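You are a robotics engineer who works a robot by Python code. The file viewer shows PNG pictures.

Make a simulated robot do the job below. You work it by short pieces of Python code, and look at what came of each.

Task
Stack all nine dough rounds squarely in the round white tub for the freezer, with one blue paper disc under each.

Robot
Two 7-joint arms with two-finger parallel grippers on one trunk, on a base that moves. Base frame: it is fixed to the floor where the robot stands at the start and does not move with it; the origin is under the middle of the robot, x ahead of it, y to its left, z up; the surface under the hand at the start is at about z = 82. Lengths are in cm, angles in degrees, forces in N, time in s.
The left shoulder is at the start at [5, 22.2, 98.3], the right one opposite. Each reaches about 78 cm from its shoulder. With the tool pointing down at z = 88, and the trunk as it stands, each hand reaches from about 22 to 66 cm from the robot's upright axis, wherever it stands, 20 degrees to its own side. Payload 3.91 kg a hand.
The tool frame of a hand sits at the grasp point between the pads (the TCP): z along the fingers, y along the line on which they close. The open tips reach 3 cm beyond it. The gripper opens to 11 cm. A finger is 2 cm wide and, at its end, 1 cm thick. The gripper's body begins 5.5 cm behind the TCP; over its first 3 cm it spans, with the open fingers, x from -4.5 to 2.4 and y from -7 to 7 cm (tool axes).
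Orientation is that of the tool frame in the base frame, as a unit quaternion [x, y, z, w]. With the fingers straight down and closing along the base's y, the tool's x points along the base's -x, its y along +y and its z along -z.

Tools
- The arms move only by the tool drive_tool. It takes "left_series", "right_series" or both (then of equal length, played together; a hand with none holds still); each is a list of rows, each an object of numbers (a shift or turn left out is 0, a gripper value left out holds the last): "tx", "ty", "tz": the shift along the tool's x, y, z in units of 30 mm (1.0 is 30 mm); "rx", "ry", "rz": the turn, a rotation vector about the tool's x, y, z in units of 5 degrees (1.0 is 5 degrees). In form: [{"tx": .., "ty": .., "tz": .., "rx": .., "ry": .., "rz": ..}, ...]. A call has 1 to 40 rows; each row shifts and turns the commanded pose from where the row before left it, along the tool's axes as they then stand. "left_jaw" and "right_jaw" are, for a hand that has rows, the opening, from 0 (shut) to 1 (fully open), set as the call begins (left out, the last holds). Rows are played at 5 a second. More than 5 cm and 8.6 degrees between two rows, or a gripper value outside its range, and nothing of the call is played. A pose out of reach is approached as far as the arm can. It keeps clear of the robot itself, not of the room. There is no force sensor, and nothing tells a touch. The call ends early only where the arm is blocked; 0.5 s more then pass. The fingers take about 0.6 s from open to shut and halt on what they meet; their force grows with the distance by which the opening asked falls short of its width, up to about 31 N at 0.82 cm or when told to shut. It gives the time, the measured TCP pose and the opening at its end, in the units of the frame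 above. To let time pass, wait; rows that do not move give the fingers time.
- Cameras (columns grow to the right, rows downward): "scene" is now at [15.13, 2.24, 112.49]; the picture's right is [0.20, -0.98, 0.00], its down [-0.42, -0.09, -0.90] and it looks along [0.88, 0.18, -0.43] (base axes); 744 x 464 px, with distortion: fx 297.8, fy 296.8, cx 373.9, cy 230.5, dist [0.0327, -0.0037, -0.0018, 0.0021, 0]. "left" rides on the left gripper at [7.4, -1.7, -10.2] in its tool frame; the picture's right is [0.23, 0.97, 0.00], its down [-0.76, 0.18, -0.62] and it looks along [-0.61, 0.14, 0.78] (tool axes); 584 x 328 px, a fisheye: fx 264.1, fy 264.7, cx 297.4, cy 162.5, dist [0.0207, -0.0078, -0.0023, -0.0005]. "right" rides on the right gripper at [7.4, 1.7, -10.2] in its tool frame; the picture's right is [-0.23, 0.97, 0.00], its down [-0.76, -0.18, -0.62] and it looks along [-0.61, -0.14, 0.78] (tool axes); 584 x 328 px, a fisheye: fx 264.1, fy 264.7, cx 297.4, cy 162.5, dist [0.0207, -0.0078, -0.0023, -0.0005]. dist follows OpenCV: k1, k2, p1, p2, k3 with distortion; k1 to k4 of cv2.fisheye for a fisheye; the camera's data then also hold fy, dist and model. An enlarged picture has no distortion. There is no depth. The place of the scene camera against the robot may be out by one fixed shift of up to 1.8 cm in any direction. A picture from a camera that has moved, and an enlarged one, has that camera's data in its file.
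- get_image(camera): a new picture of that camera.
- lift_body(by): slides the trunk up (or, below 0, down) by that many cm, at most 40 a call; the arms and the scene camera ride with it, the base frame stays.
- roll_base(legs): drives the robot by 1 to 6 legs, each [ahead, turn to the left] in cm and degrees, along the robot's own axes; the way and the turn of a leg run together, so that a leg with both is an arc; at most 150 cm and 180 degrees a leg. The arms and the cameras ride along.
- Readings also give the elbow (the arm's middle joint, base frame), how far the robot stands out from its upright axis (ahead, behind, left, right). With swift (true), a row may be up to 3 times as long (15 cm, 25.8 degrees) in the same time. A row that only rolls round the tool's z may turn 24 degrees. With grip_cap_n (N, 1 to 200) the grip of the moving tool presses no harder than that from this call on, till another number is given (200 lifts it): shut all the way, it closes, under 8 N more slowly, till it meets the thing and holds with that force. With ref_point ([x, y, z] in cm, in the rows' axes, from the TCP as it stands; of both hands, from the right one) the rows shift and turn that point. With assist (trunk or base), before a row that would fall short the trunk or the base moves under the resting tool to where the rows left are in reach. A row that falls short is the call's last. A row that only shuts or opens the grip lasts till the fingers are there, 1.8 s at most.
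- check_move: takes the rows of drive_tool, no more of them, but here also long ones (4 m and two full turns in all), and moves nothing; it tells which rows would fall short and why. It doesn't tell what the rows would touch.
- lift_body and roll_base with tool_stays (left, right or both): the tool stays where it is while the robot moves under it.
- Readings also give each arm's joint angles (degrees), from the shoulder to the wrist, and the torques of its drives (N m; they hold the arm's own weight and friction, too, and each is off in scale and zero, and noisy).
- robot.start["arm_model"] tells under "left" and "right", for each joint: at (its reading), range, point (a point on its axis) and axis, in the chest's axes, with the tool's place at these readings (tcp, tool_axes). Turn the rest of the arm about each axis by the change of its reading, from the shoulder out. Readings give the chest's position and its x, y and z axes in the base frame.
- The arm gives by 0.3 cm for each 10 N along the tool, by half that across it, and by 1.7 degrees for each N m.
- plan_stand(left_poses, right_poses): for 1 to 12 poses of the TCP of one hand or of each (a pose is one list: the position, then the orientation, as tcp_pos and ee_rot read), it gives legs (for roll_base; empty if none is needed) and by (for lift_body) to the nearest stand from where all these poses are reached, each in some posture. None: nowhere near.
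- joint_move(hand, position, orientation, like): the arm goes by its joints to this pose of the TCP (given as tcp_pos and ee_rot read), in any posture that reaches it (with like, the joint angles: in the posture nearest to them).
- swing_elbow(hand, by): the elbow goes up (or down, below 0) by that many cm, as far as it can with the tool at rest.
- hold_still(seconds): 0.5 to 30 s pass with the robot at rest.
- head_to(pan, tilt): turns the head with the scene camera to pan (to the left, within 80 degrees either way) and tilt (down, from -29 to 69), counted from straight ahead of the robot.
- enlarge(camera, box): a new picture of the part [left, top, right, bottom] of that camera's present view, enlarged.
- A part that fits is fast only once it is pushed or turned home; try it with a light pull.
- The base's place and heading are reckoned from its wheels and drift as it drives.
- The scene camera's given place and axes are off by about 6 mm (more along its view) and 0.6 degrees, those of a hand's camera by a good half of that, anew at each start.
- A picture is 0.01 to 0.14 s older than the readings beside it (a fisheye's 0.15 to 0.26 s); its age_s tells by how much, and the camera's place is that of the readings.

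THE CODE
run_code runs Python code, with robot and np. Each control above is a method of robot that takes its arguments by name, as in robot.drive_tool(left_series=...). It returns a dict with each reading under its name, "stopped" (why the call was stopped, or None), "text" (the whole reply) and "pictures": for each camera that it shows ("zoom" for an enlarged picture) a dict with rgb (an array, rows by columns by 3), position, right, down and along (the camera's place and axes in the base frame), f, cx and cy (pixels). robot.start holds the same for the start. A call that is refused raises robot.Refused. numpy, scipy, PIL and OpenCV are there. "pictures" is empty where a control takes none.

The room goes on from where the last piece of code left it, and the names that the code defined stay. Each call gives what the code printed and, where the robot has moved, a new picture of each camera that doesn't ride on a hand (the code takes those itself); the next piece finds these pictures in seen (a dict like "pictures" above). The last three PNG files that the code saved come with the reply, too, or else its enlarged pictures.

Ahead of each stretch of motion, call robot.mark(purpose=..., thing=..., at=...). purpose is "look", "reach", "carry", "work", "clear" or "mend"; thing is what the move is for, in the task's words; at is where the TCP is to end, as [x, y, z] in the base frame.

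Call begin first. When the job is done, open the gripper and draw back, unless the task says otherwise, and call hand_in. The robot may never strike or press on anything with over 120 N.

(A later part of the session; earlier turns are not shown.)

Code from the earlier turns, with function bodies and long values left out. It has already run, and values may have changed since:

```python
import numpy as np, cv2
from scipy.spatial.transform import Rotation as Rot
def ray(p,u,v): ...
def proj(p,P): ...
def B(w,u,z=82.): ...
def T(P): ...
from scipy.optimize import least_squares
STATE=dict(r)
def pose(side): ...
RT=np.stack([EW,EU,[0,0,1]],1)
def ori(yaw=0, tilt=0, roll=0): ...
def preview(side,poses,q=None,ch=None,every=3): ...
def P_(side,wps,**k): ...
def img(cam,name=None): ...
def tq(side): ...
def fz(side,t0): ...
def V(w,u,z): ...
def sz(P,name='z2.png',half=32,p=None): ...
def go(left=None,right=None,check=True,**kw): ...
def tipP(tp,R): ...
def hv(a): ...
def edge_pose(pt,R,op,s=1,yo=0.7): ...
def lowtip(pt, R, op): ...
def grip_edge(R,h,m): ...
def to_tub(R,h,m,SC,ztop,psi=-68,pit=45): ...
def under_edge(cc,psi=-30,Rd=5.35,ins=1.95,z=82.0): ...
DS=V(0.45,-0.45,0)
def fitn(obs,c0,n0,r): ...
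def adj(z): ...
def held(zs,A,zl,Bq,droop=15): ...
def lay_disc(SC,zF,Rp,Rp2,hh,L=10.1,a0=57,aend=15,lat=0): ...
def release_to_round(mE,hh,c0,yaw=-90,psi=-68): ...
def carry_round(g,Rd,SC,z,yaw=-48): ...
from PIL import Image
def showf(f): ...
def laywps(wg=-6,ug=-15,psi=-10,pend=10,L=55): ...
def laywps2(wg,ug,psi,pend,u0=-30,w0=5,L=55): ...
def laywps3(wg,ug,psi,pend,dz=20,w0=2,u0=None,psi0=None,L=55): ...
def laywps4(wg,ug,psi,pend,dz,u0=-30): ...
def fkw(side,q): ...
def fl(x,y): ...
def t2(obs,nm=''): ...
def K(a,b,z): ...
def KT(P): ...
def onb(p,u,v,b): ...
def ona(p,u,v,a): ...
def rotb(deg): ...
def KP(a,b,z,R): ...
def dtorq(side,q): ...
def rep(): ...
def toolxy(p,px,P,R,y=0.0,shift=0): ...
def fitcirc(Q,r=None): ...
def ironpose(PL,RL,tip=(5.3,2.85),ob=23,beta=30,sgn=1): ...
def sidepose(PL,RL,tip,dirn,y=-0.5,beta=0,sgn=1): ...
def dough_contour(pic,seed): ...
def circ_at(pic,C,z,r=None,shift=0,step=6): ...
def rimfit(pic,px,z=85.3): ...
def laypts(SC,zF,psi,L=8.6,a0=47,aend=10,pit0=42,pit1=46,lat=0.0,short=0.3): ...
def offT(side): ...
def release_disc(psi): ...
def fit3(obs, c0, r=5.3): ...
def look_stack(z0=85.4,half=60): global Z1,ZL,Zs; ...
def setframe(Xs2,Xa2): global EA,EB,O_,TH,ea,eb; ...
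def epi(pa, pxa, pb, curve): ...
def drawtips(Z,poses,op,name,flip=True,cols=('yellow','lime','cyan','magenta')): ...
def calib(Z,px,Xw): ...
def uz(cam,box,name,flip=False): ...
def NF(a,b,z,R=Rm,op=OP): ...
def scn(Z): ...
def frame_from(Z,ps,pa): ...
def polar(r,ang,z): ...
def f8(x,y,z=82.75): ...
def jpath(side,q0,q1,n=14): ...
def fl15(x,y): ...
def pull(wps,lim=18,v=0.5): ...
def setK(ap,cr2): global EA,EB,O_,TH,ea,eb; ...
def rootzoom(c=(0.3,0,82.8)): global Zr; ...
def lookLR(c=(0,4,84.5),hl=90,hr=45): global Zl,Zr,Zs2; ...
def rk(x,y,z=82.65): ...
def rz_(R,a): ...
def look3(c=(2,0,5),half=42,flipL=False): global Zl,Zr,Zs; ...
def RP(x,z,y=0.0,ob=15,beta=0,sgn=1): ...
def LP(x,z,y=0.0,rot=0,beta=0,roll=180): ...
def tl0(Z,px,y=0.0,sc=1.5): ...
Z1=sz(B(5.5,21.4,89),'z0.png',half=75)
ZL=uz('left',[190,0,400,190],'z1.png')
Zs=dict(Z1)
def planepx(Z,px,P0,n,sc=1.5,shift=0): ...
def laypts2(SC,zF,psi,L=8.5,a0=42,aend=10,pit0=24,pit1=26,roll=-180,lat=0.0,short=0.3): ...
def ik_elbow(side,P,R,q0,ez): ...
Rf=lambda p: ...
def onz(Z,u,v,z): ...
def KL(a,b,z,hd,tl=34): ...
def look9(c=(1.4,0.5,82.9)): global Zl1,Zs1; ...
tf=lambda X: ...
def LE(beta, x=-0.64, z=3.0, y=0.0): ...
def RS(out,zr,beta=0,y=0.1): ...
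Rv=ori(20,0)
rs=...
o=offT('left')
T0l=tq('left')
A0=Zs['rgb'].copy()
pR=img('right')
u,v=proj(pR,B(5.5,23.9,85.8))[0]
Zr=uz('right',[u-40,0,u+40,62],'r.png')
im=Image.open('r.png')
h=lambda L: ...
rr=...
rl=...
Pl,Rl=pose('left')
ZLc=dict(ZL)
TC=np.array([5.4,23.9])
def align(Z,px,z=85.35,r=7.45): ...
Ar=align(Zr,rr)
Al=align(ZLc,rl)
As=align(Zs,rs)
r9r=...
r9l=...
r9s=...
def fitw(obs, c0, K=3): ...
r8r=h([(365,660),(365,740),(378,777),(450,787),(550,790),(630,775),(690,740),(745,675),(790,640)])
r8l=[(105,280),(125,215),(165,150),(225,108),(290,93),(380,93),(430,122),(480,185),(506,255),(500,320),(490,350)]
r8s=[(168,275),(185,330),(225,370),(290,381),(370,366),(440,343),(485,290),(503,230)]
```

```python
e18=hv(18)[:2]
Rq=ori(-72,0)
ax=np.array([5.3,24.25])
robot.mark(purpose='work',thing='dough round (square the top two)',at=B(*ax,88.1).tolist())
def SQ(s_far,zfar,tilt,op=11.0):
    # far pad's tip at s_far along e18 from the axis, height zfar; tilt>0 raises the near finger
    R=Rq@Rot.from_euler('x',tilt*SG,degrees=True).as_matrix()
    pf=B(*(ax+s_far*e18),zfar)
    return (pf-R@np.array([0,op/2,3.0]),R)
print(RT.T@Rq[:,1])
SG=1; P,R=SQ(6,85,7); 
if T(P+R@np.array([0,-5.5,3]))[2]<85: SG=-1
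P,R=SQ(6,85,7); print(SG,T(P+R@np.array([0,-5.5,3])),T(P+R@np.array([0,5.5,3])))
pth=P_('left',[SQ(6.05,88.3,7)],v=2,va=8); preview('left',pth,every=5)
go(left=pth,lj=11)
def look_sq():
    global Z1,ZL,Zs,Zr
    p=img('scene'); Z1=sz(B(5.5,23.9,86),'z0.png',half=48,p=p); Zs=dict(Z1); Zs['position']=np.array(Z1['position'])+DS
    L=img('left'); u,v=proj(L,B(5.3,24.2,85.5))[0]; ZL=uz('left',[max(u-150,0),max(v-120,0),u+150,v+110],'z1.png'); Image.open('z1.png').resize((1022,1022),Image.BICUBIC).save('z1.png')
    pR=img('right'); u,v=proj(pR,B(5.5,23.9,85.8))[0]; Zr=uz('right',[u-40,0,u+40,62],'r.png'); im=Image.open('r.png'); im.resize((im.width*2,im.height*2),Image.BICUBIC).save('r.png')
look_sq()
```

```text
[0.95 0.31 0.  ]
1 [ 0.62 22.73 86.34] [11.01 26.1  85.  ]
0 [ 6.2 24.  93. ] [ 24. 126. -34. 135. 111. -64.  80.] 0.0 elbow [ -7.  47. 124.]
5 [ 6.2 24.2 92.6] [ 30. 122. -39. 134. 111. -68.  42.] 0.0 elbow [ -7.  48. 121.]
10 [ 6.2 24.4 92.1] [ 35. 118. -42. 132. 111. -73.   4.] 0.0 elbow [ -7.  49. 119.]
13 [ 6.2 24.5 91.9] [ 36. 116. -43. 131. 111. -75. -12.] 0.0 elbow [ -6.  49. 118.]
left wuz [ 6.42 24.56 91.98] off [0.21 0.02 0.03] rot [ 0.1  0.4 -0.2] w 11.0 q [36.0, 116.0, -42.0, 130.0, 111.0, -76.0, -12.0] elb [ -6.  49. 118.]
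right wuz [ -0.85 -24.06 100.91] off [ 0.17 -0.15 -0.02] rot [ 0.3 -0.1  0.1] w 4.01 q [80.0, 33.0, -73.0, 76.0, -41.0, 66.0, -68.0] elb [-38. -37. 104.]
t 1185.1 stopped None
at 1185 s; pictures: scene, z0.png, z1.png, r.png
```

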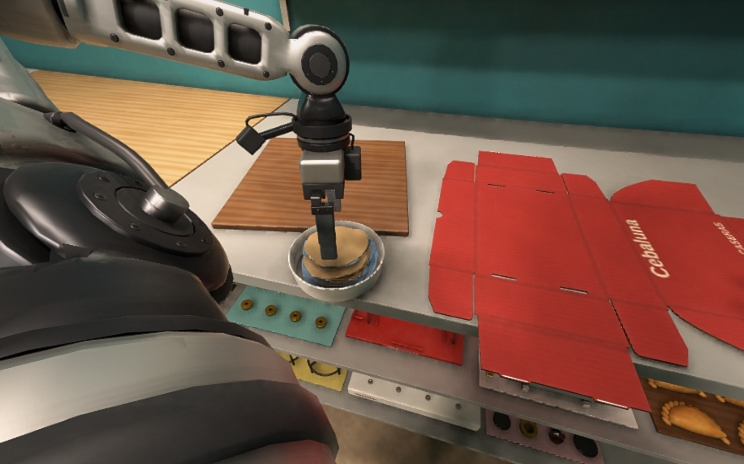

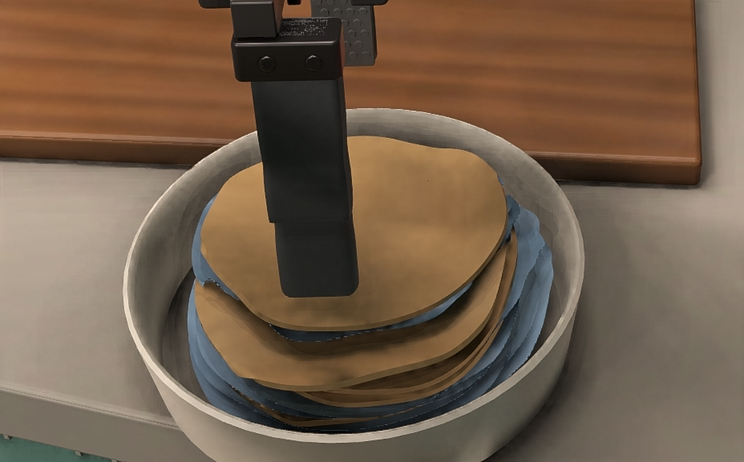

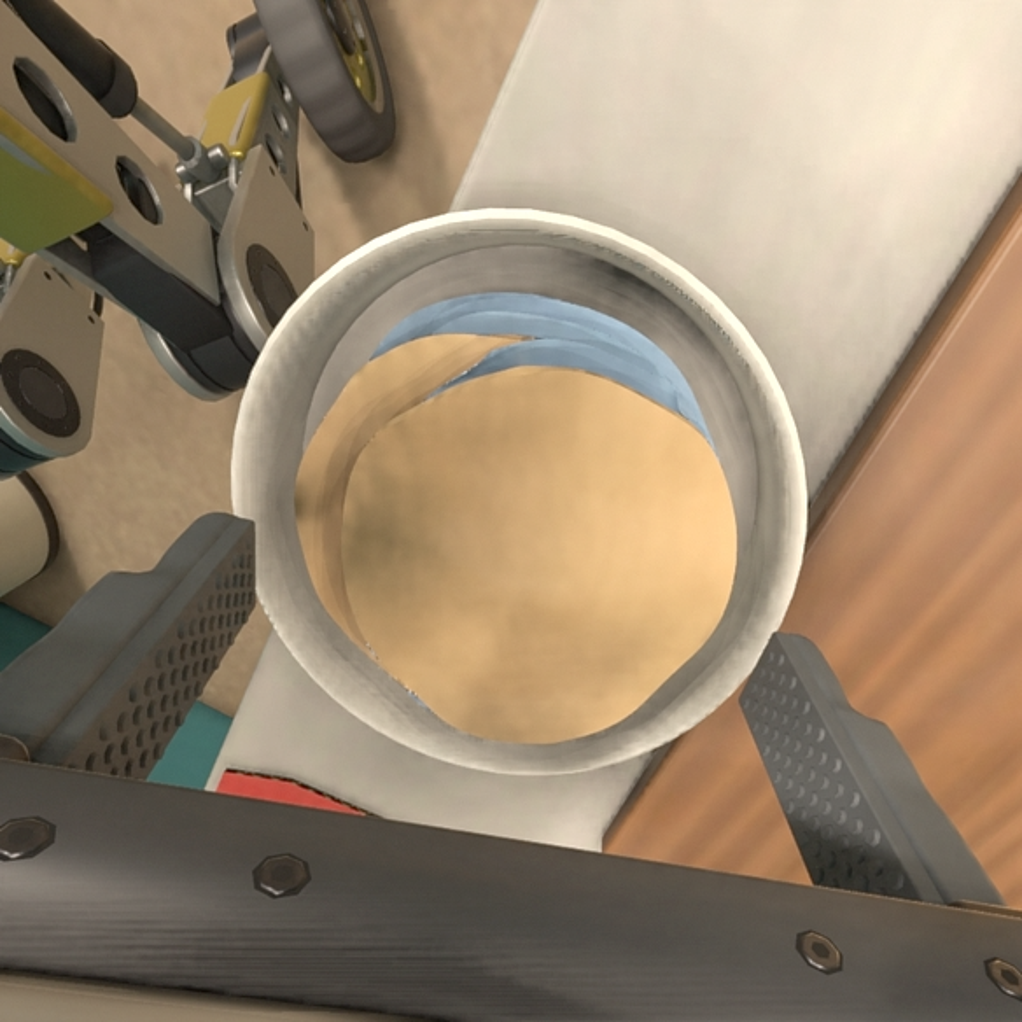

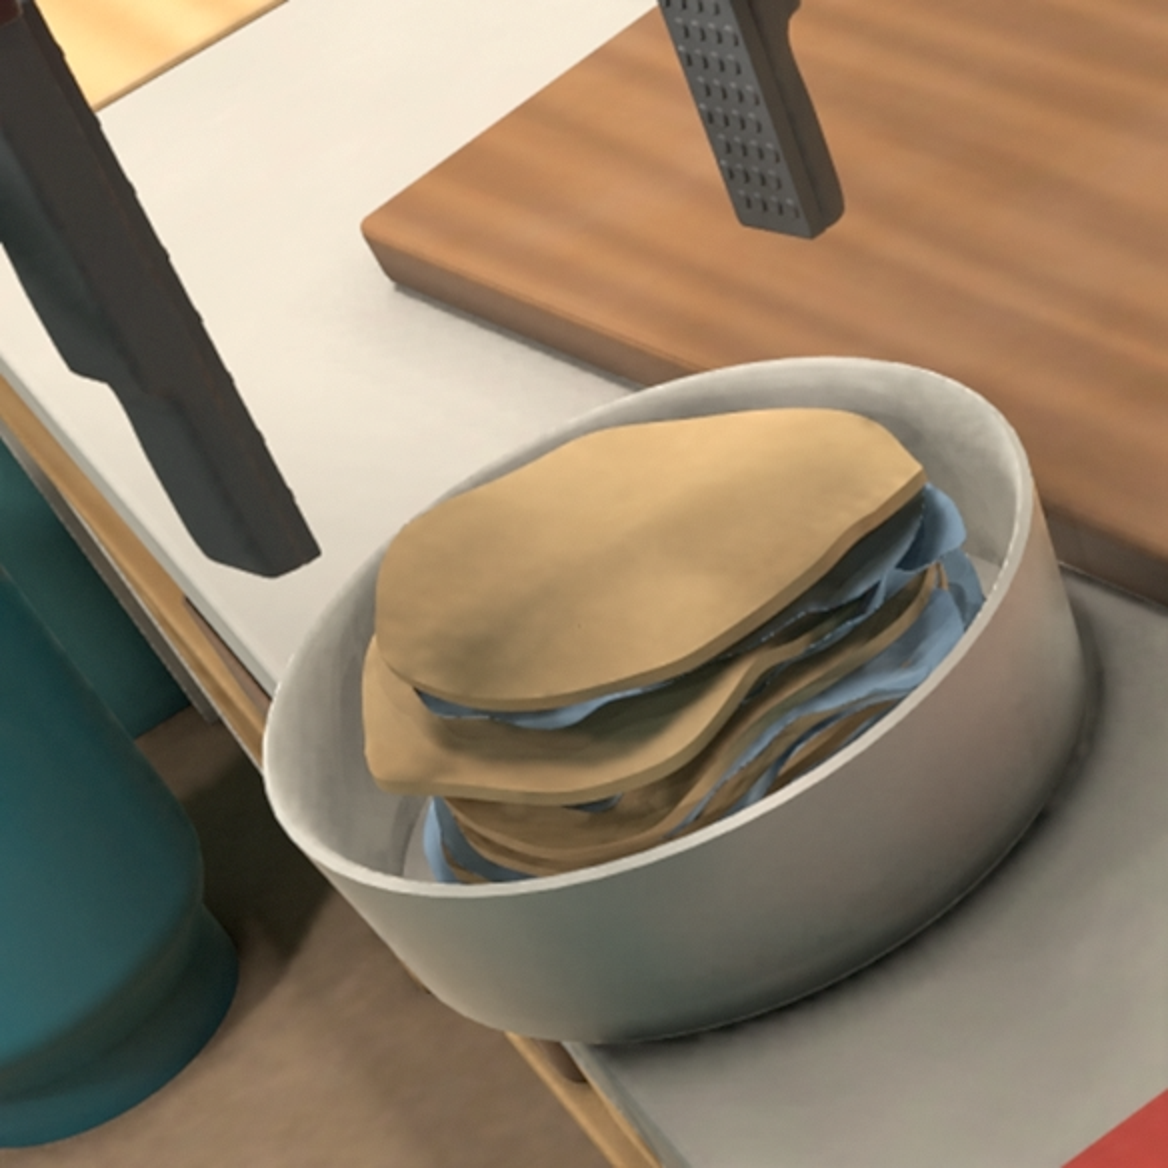

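```python
Pl,Rl=pose('left'); sc=1022/584
cor=[((255,520),(1,-5.5)),((255,592),(-1,-5.5)),((776,633),(1,5.5)),((740,700),(-1,5.5))]
def calL(Z,cor,sc):
    def f(s):
        q=dict(Z); q['position']=np.array(Z['position'])+Rl@s
        return np.concatenate([proj(q,Pl+Rl@np.array([x,y,3.0]))[0]*sc-np.array(p) for p,(x,y) in cor]+[3*s])
    s=least_squares(f,[0,0,0]); q=dict(Z); q['position']=np.array(Z['position'])+Rl@s.x; print(s.x.round(2),s.fun.round(1)); return q
Zq=calL(ZL,cor,sc)
rim=[(231,480),(245,390),(290,305),(360,245),(440,213),(520,208),(610,228),(700,285),(770,370),(805,480),(798,575),(765,650),(700,722),(620,763),(530,775),(440,757),(350,705),(280,632)]
cc,res=fitcirc(np.array([onz(Zq,u/sc,v/sc,85.35)[:2] for u,v in rim])); print(cc,res.std())
rin=[(248,480),(262,390),(305,315),(370,258),(445,230),(520,227),(605,246),(690,298),(755,375),(790,480)]
print('inner',fitcirc(np.array([onz(Zq,u/sc,v/sc,85.35)[:2] for u,v in rin]))[0])
for nme,(u,v),z in (('r9 far',(737,520),85.4),('r9 far',(735,565),85.4),('r9 far',(720,620),85.5),('r9 far',(690,660),85.8),('r8 near',(295,490),85.5),('r8 near',(300,545),85.7),('r8 near',(315,590),85.8),('r9 near',(342,530),86.7)):
    p=onz(Zq,u/sc,v/sc,z)[:2]-cc[:2]; print(nme,round(p@e18,2),round(p@np.array([-e18[1],e18[0]]),2))
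for y in (5.5,-5.5):
    p=T(Pl+Rl@np.array([0,y,3.0])); print('pad',round((p[:2]-cc[:2])@e18,2),round((p[:2]-cc[:2])@np.array([-e18[1],e18[0]]),2),p[2].round(2))
```

```text
[-0.1   0.28  0.17] [-0.3 -4.6  0.9 12.8  0.7 -6.7 -1.3 -1.3 -0.3  0.8  0.5]
[ 5.59 23.86  7.3 ] 0.05404616225340138
inner [ 5.52 23.95  6.9 ]
r9 far 5.11 2.52
r9 far 5.53 1.45
r9 far 5.74 -0.04
r9 far 5.36 -1.25
r8 near -5.64 0.33
r8 near -5.39 -1.02
r8 near -4.9 -2.15
r9 near -4.01 0.18
pad 6.1 0.45 88.32
pad -4.82 0.42 89.68
at 1185 s; pictures: none, as the robot has not moved
```

```python
ax=cc[:2]+np.array([0.03,-0.05]); o=offT('left')
def SQo(*a,**k): P,R=SQ(*a,**k); return (P-RT@o,R)
go(left=P_('left',[SQo(5.9,85.9,7)],v=0.9),quiet=True)
Pl,Rl=pose('left')
for y in (5.5,-5.5):
    p=T(Pl+Rl@np.array([0,y,3.0])); print('pad',round((p[:2]-cc[:2])@e18,2),round((p[:2]-cc[:2])@np.array([-e18[1],e18[0]]),2),p[2].round(2))
look_sq()
```

```text
pad 5.92 0.06 85.89
pad -5.0 0.02 87.21
at 1186 s; pictures: scene, z0.png, z1.png, r.png
```

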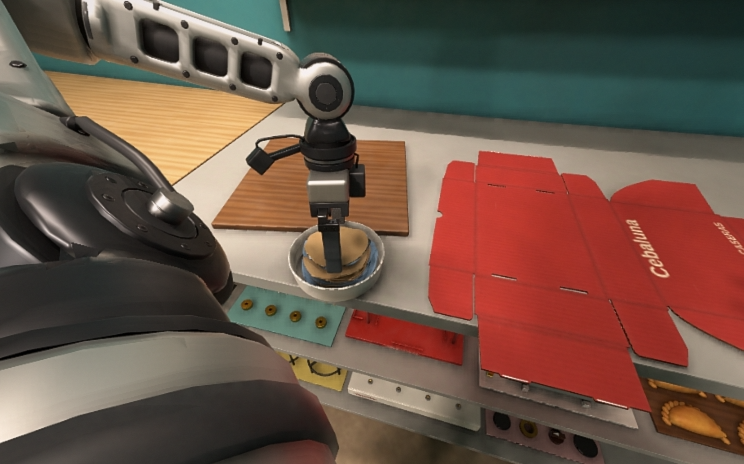

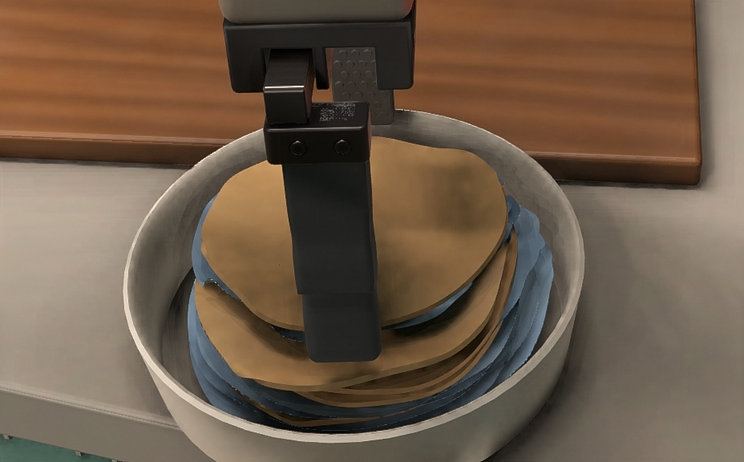

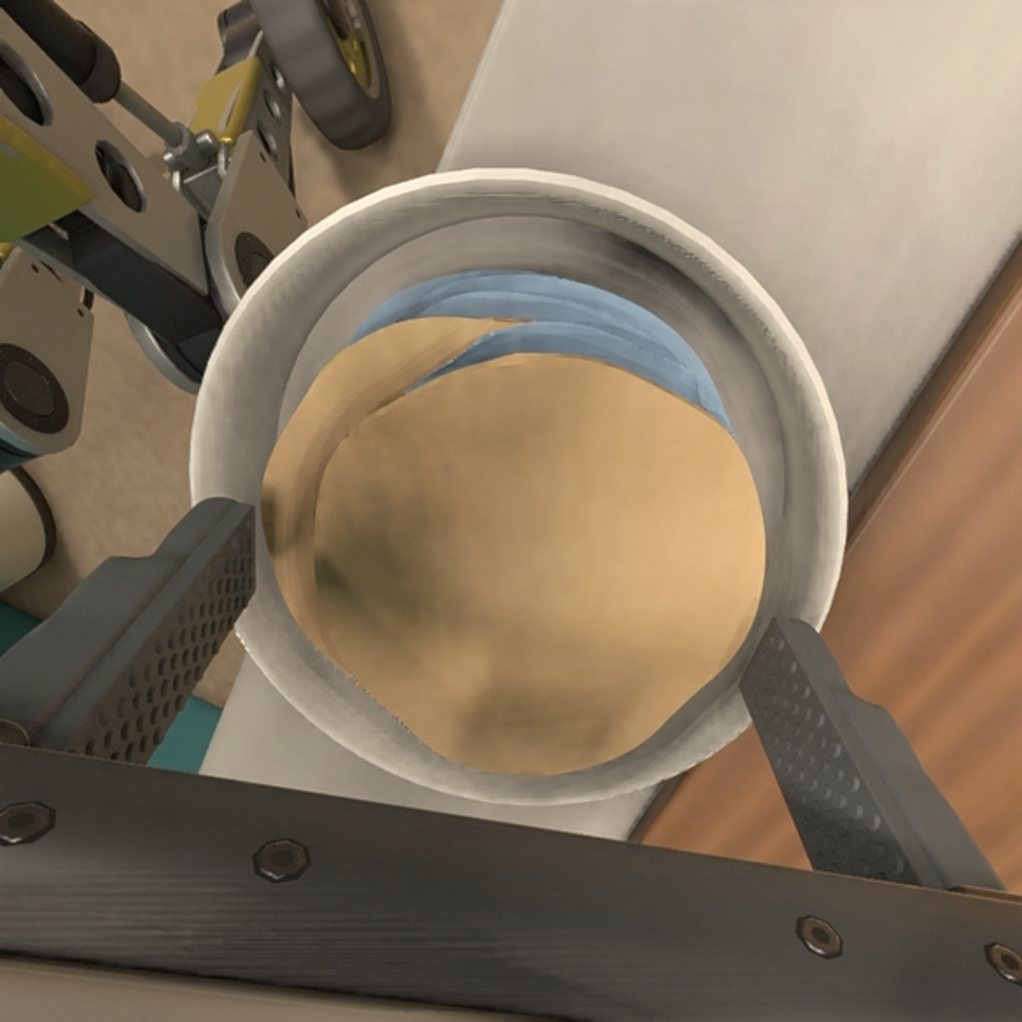

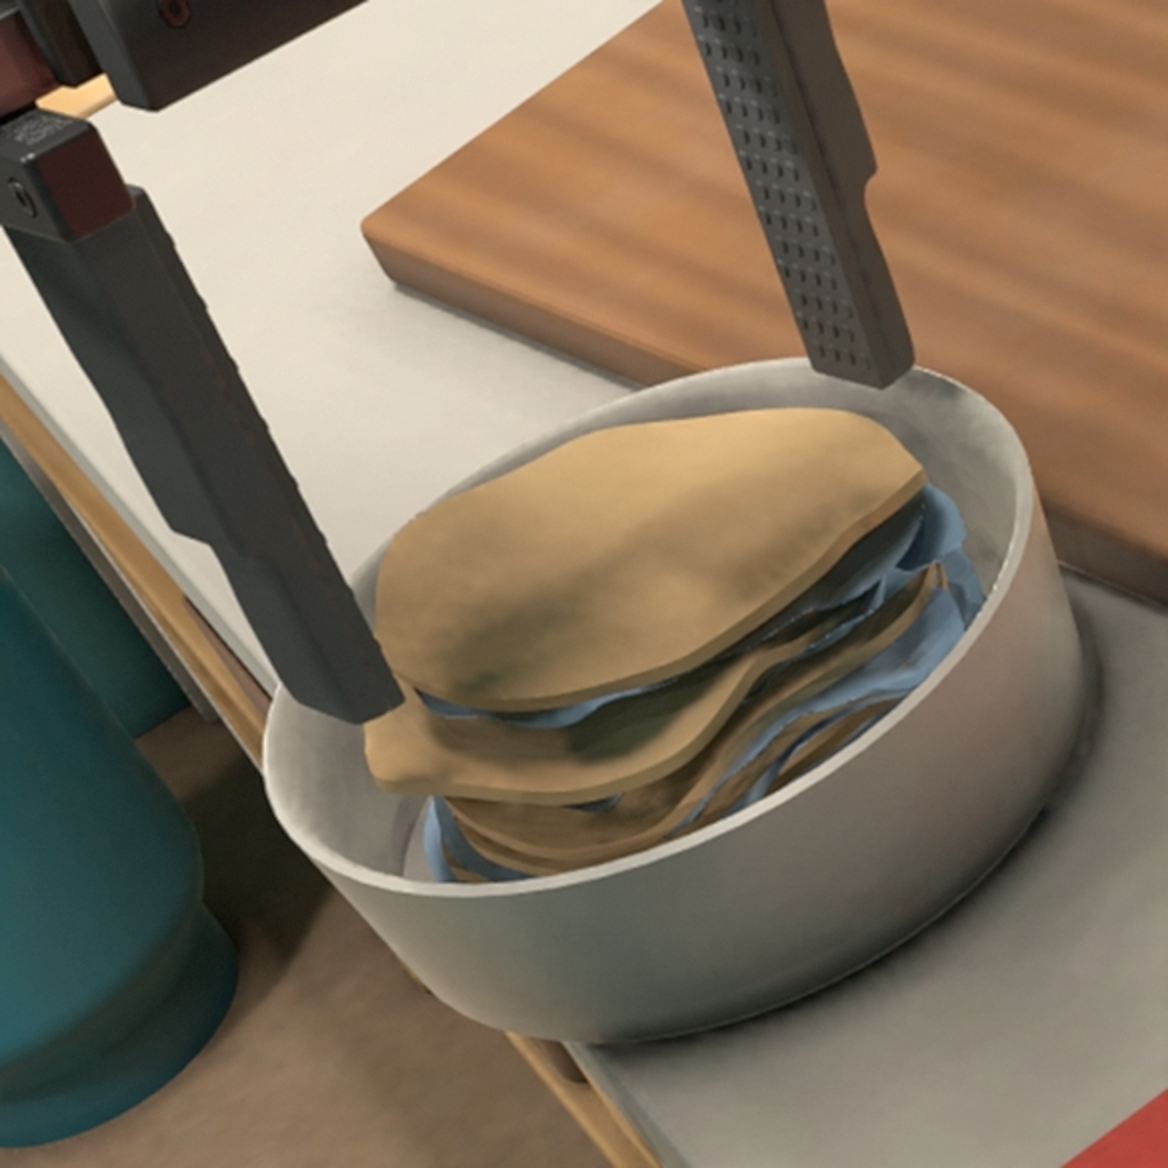

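```python
T0l=tq('left')
go(left=P_('left',[SQo(5.85,85.3,7),SQo(5.8,84.85,7)],v=0.4,blend=0.2),quiet=True)
def padrep():
    Pl,Rl=pose('left'); w=STATE['left_width']/2
    for y in (w,-w):
        p=T(Pl+Rl@np.array([0,y,3.0])); print('pad',round((p[:2]-cc[:2])@e18,2),round((p[:2]-cc[:2])@np.array([-e18[1],e18[0]]),2),p[2].round(2))
    print(offT('left'),fz('left',T0l))
padrep(); look_sq()
```

```text
pad 5.87 -0.05 84.82
pad -5.02 -0.1 86.1
[ 0.28 -0.01 -0.03] [-0.4 -0.2  0.5]
at 1188 s; pictures: scene, z0.png, z1.png, r.png
```

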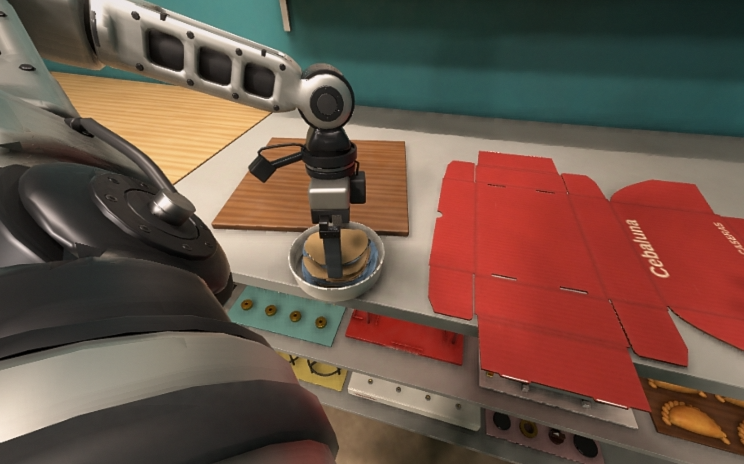

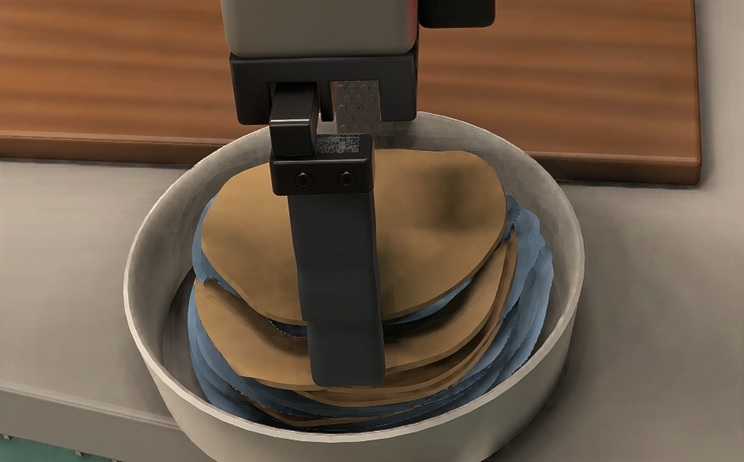

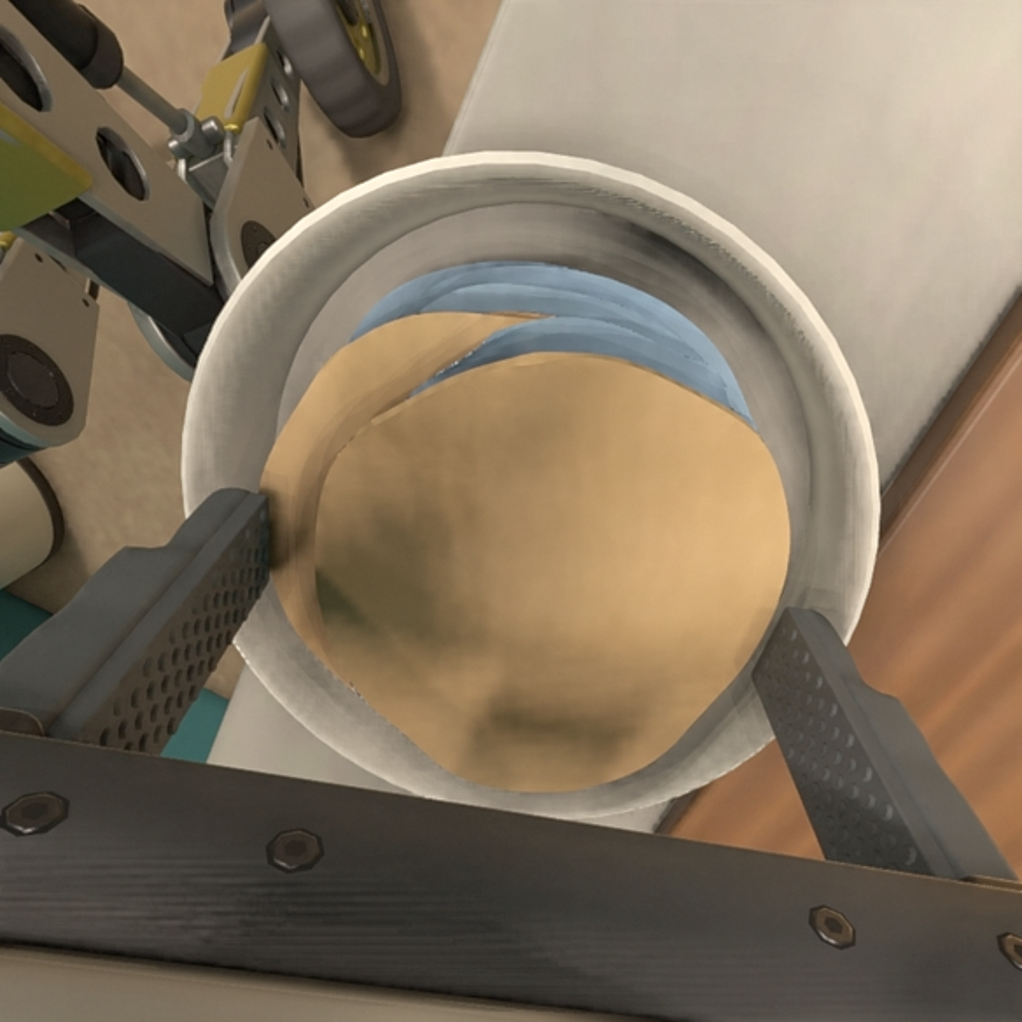

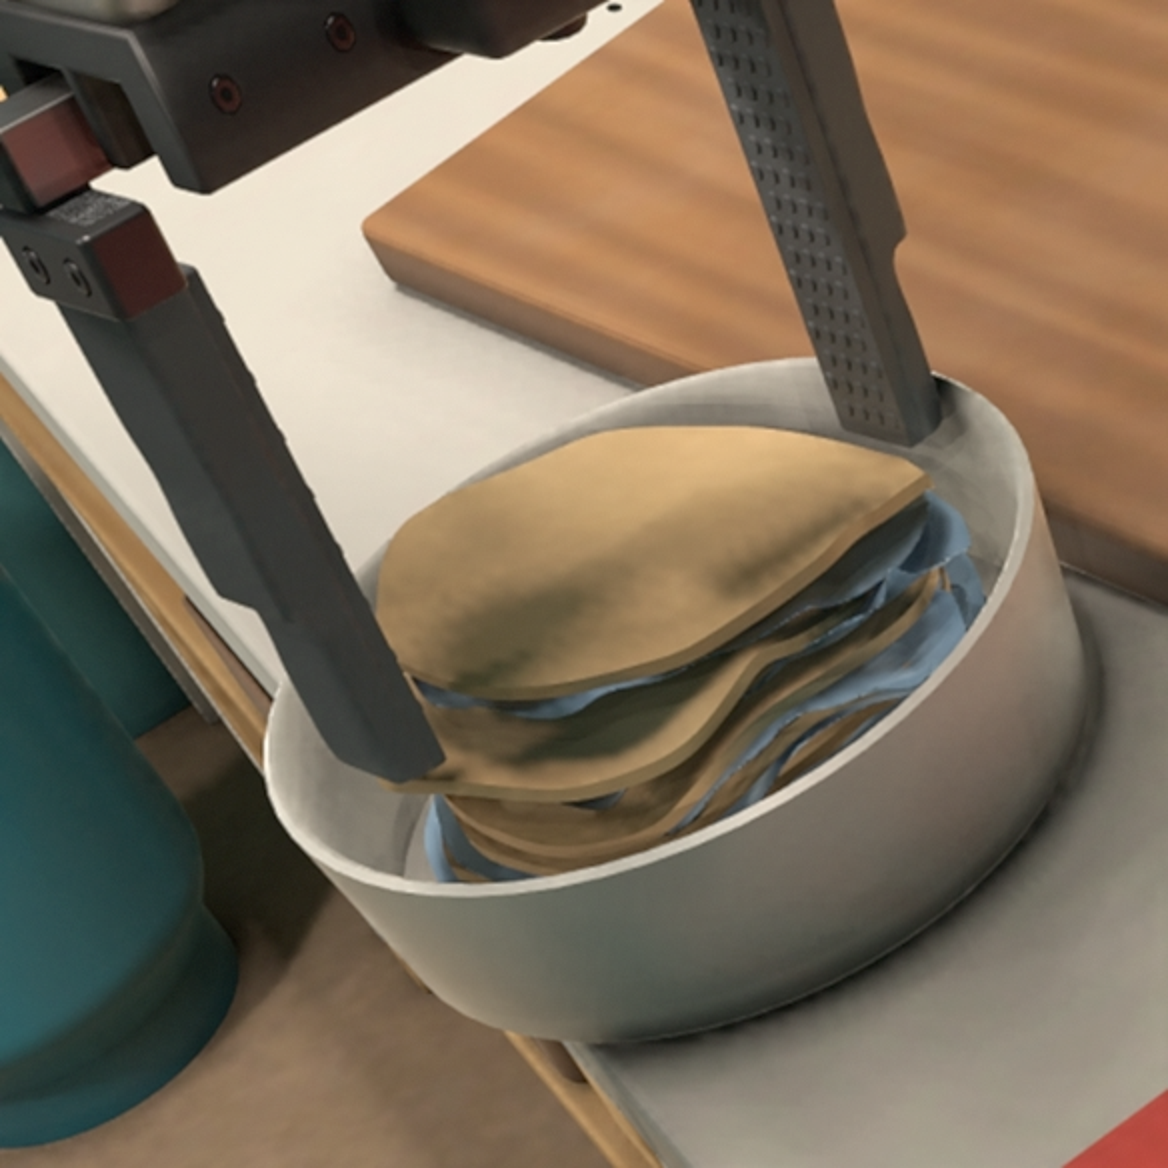

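```python
go(left=P_('left',[SQo(6.08,84.85,6)],v=0.3),quiet=True)
padrep(); look_sq()
```

```text
pad 5.91 0.01 84.89
pad -4.99 -0.04 86.06
[ 0.05 -0.01  0.08] [-0.5 -1.2 -0.1]
at 1189 s; pictures: scene, z0.png, z1.png, r.png
```

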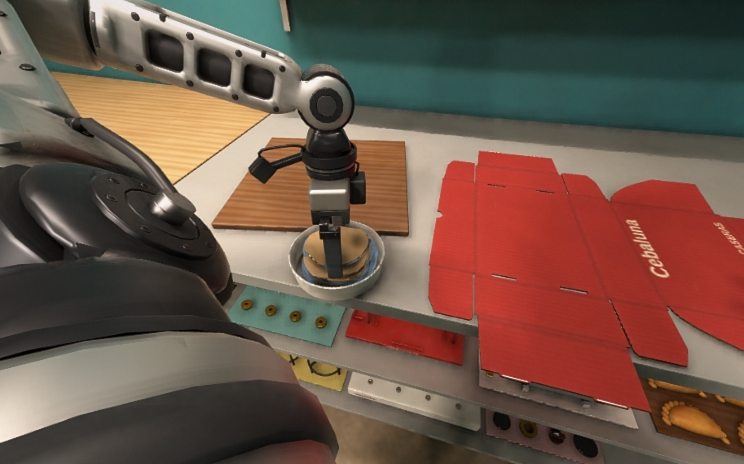

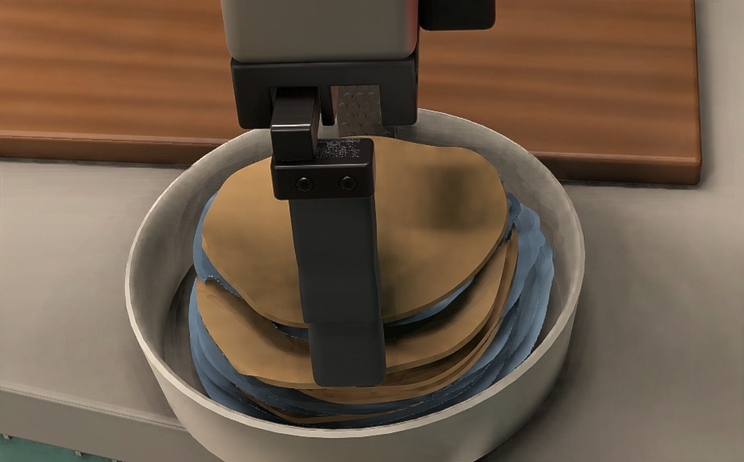

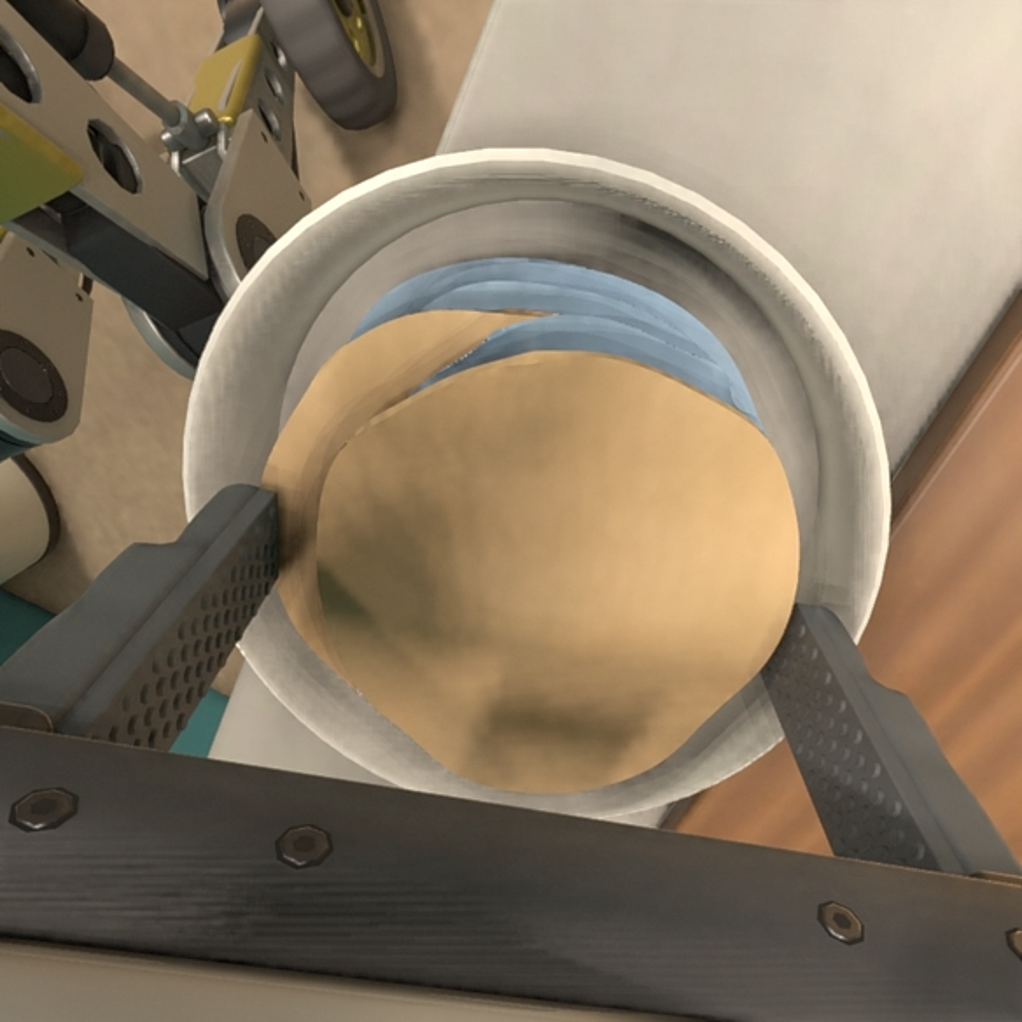

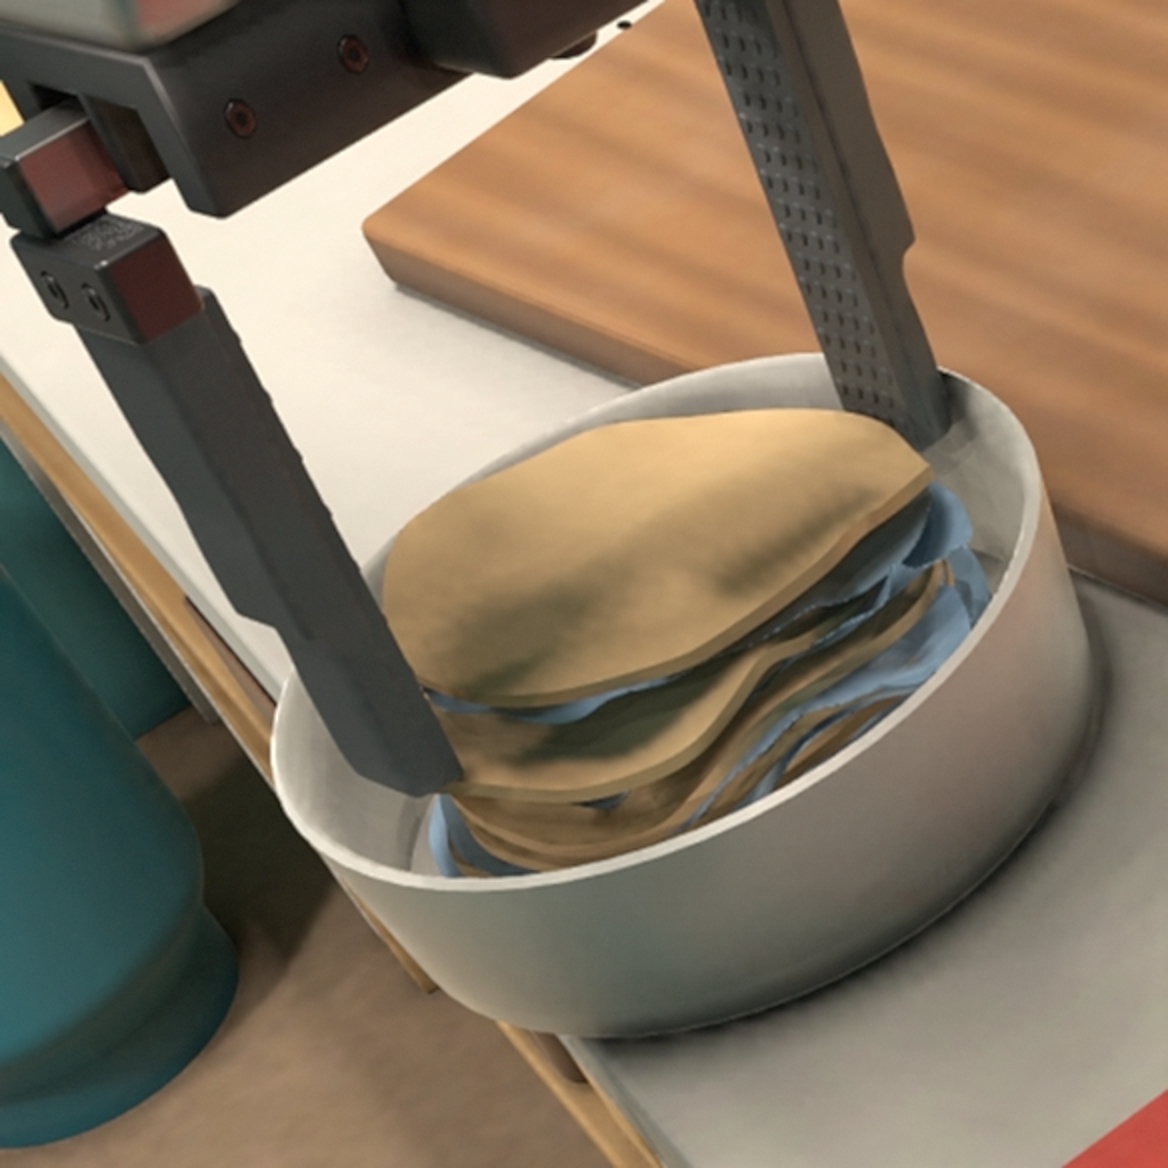

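```python
go(left=P_('left',[SQo(5.9,84.85,8),SQo(5.1,84.9,8)],v=0.3,va=2,blend=0.1),quiet=True)
padrep(); look_sq()
```

```text
pad 5.02 -0.1 84.73
pad -5.83 -0.13 86.24
[ 0.16 -0.07 -0.14] [ 0.6 -0.8 -0.3]
at 1190 s; pictures: scene, z0.png, z1.png, r.png
```

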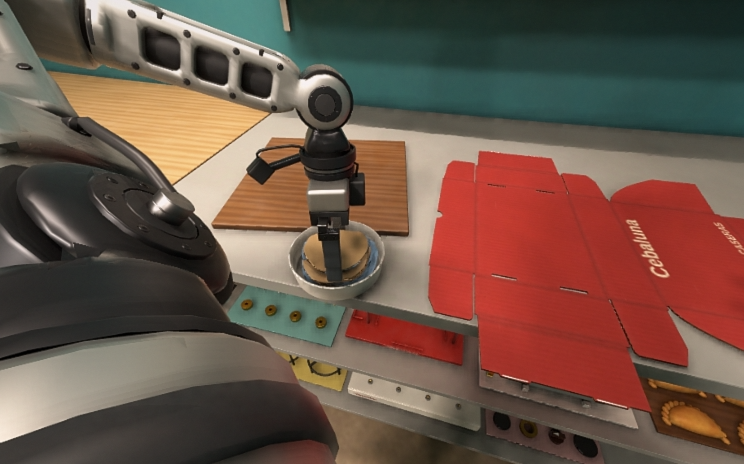

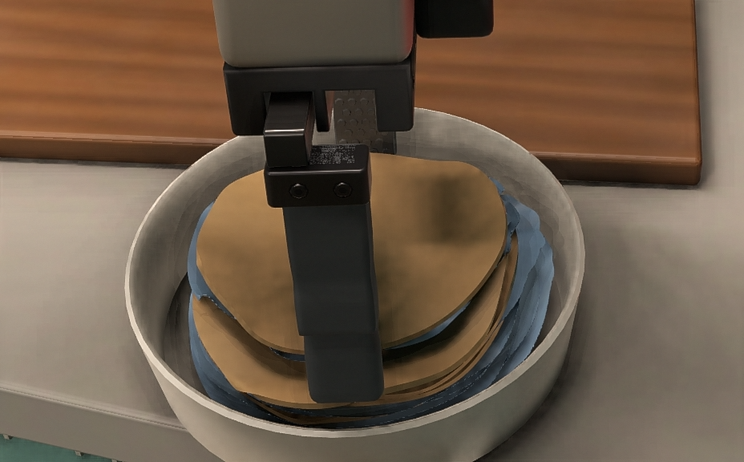

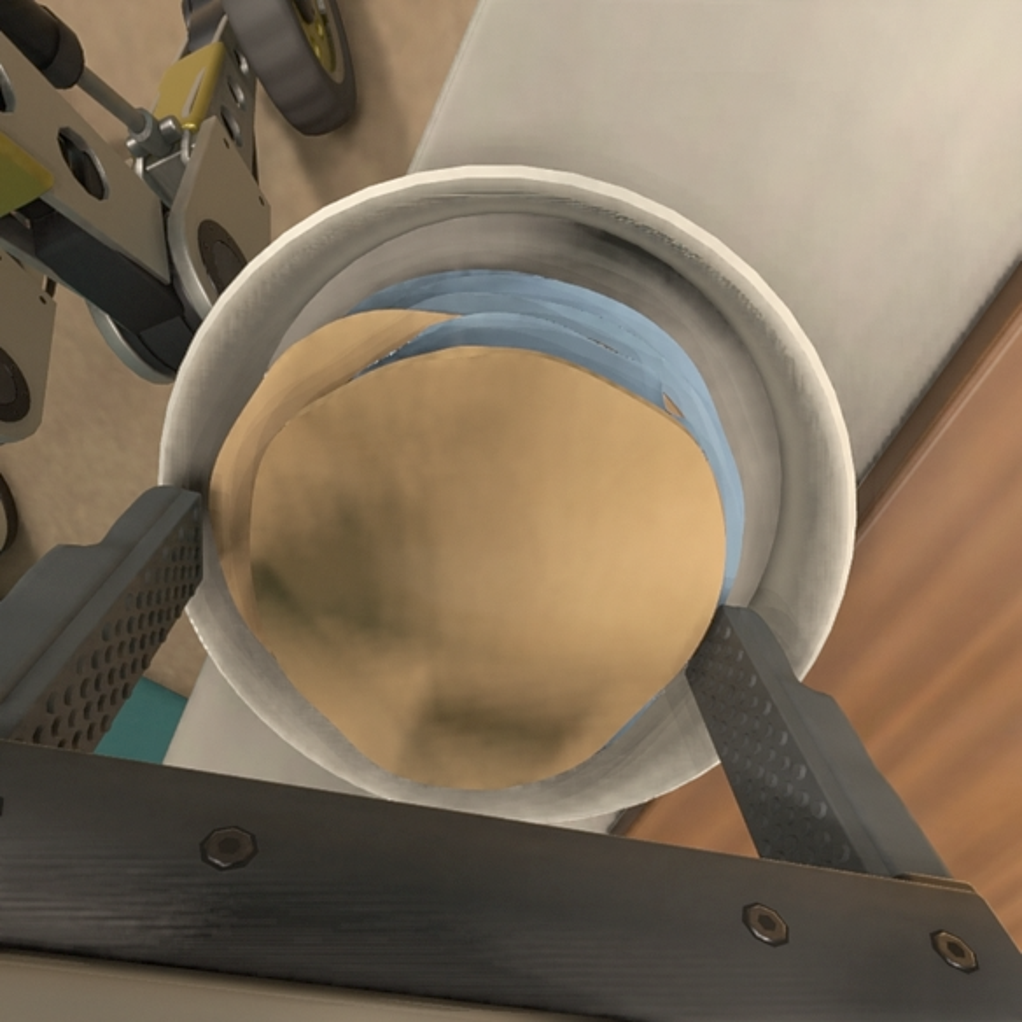

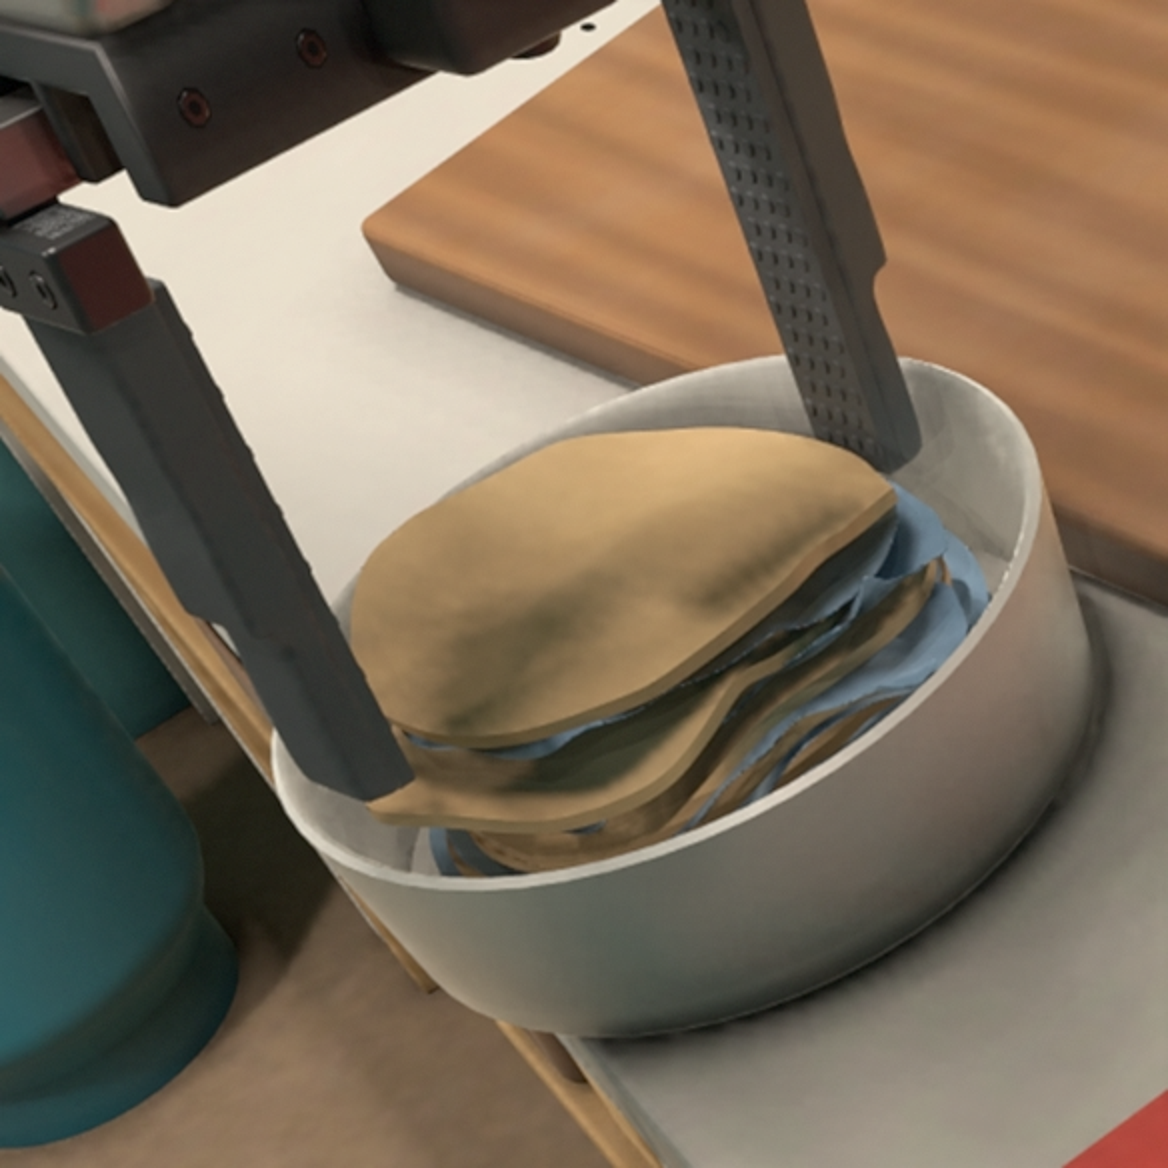

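```python
go(left=P_('left',[SQo(5.3,84.95,8),SQo(5.3,85.9,6),SQo(4.6,85.9,5),SQo(4.55,85.25,2.6)],v=0.45,va=2,blend=0.15),quiet=True)
padrep(); look_sq()
```

```text
pad 4.71 -0.08 85.28
pad -6.24 -0.11 85.8
[0.39 0.02 0.08] [-0.9  0.5  2.3]
at 1192 s; pictures: scene, z0.png, z1.png, r.png
```

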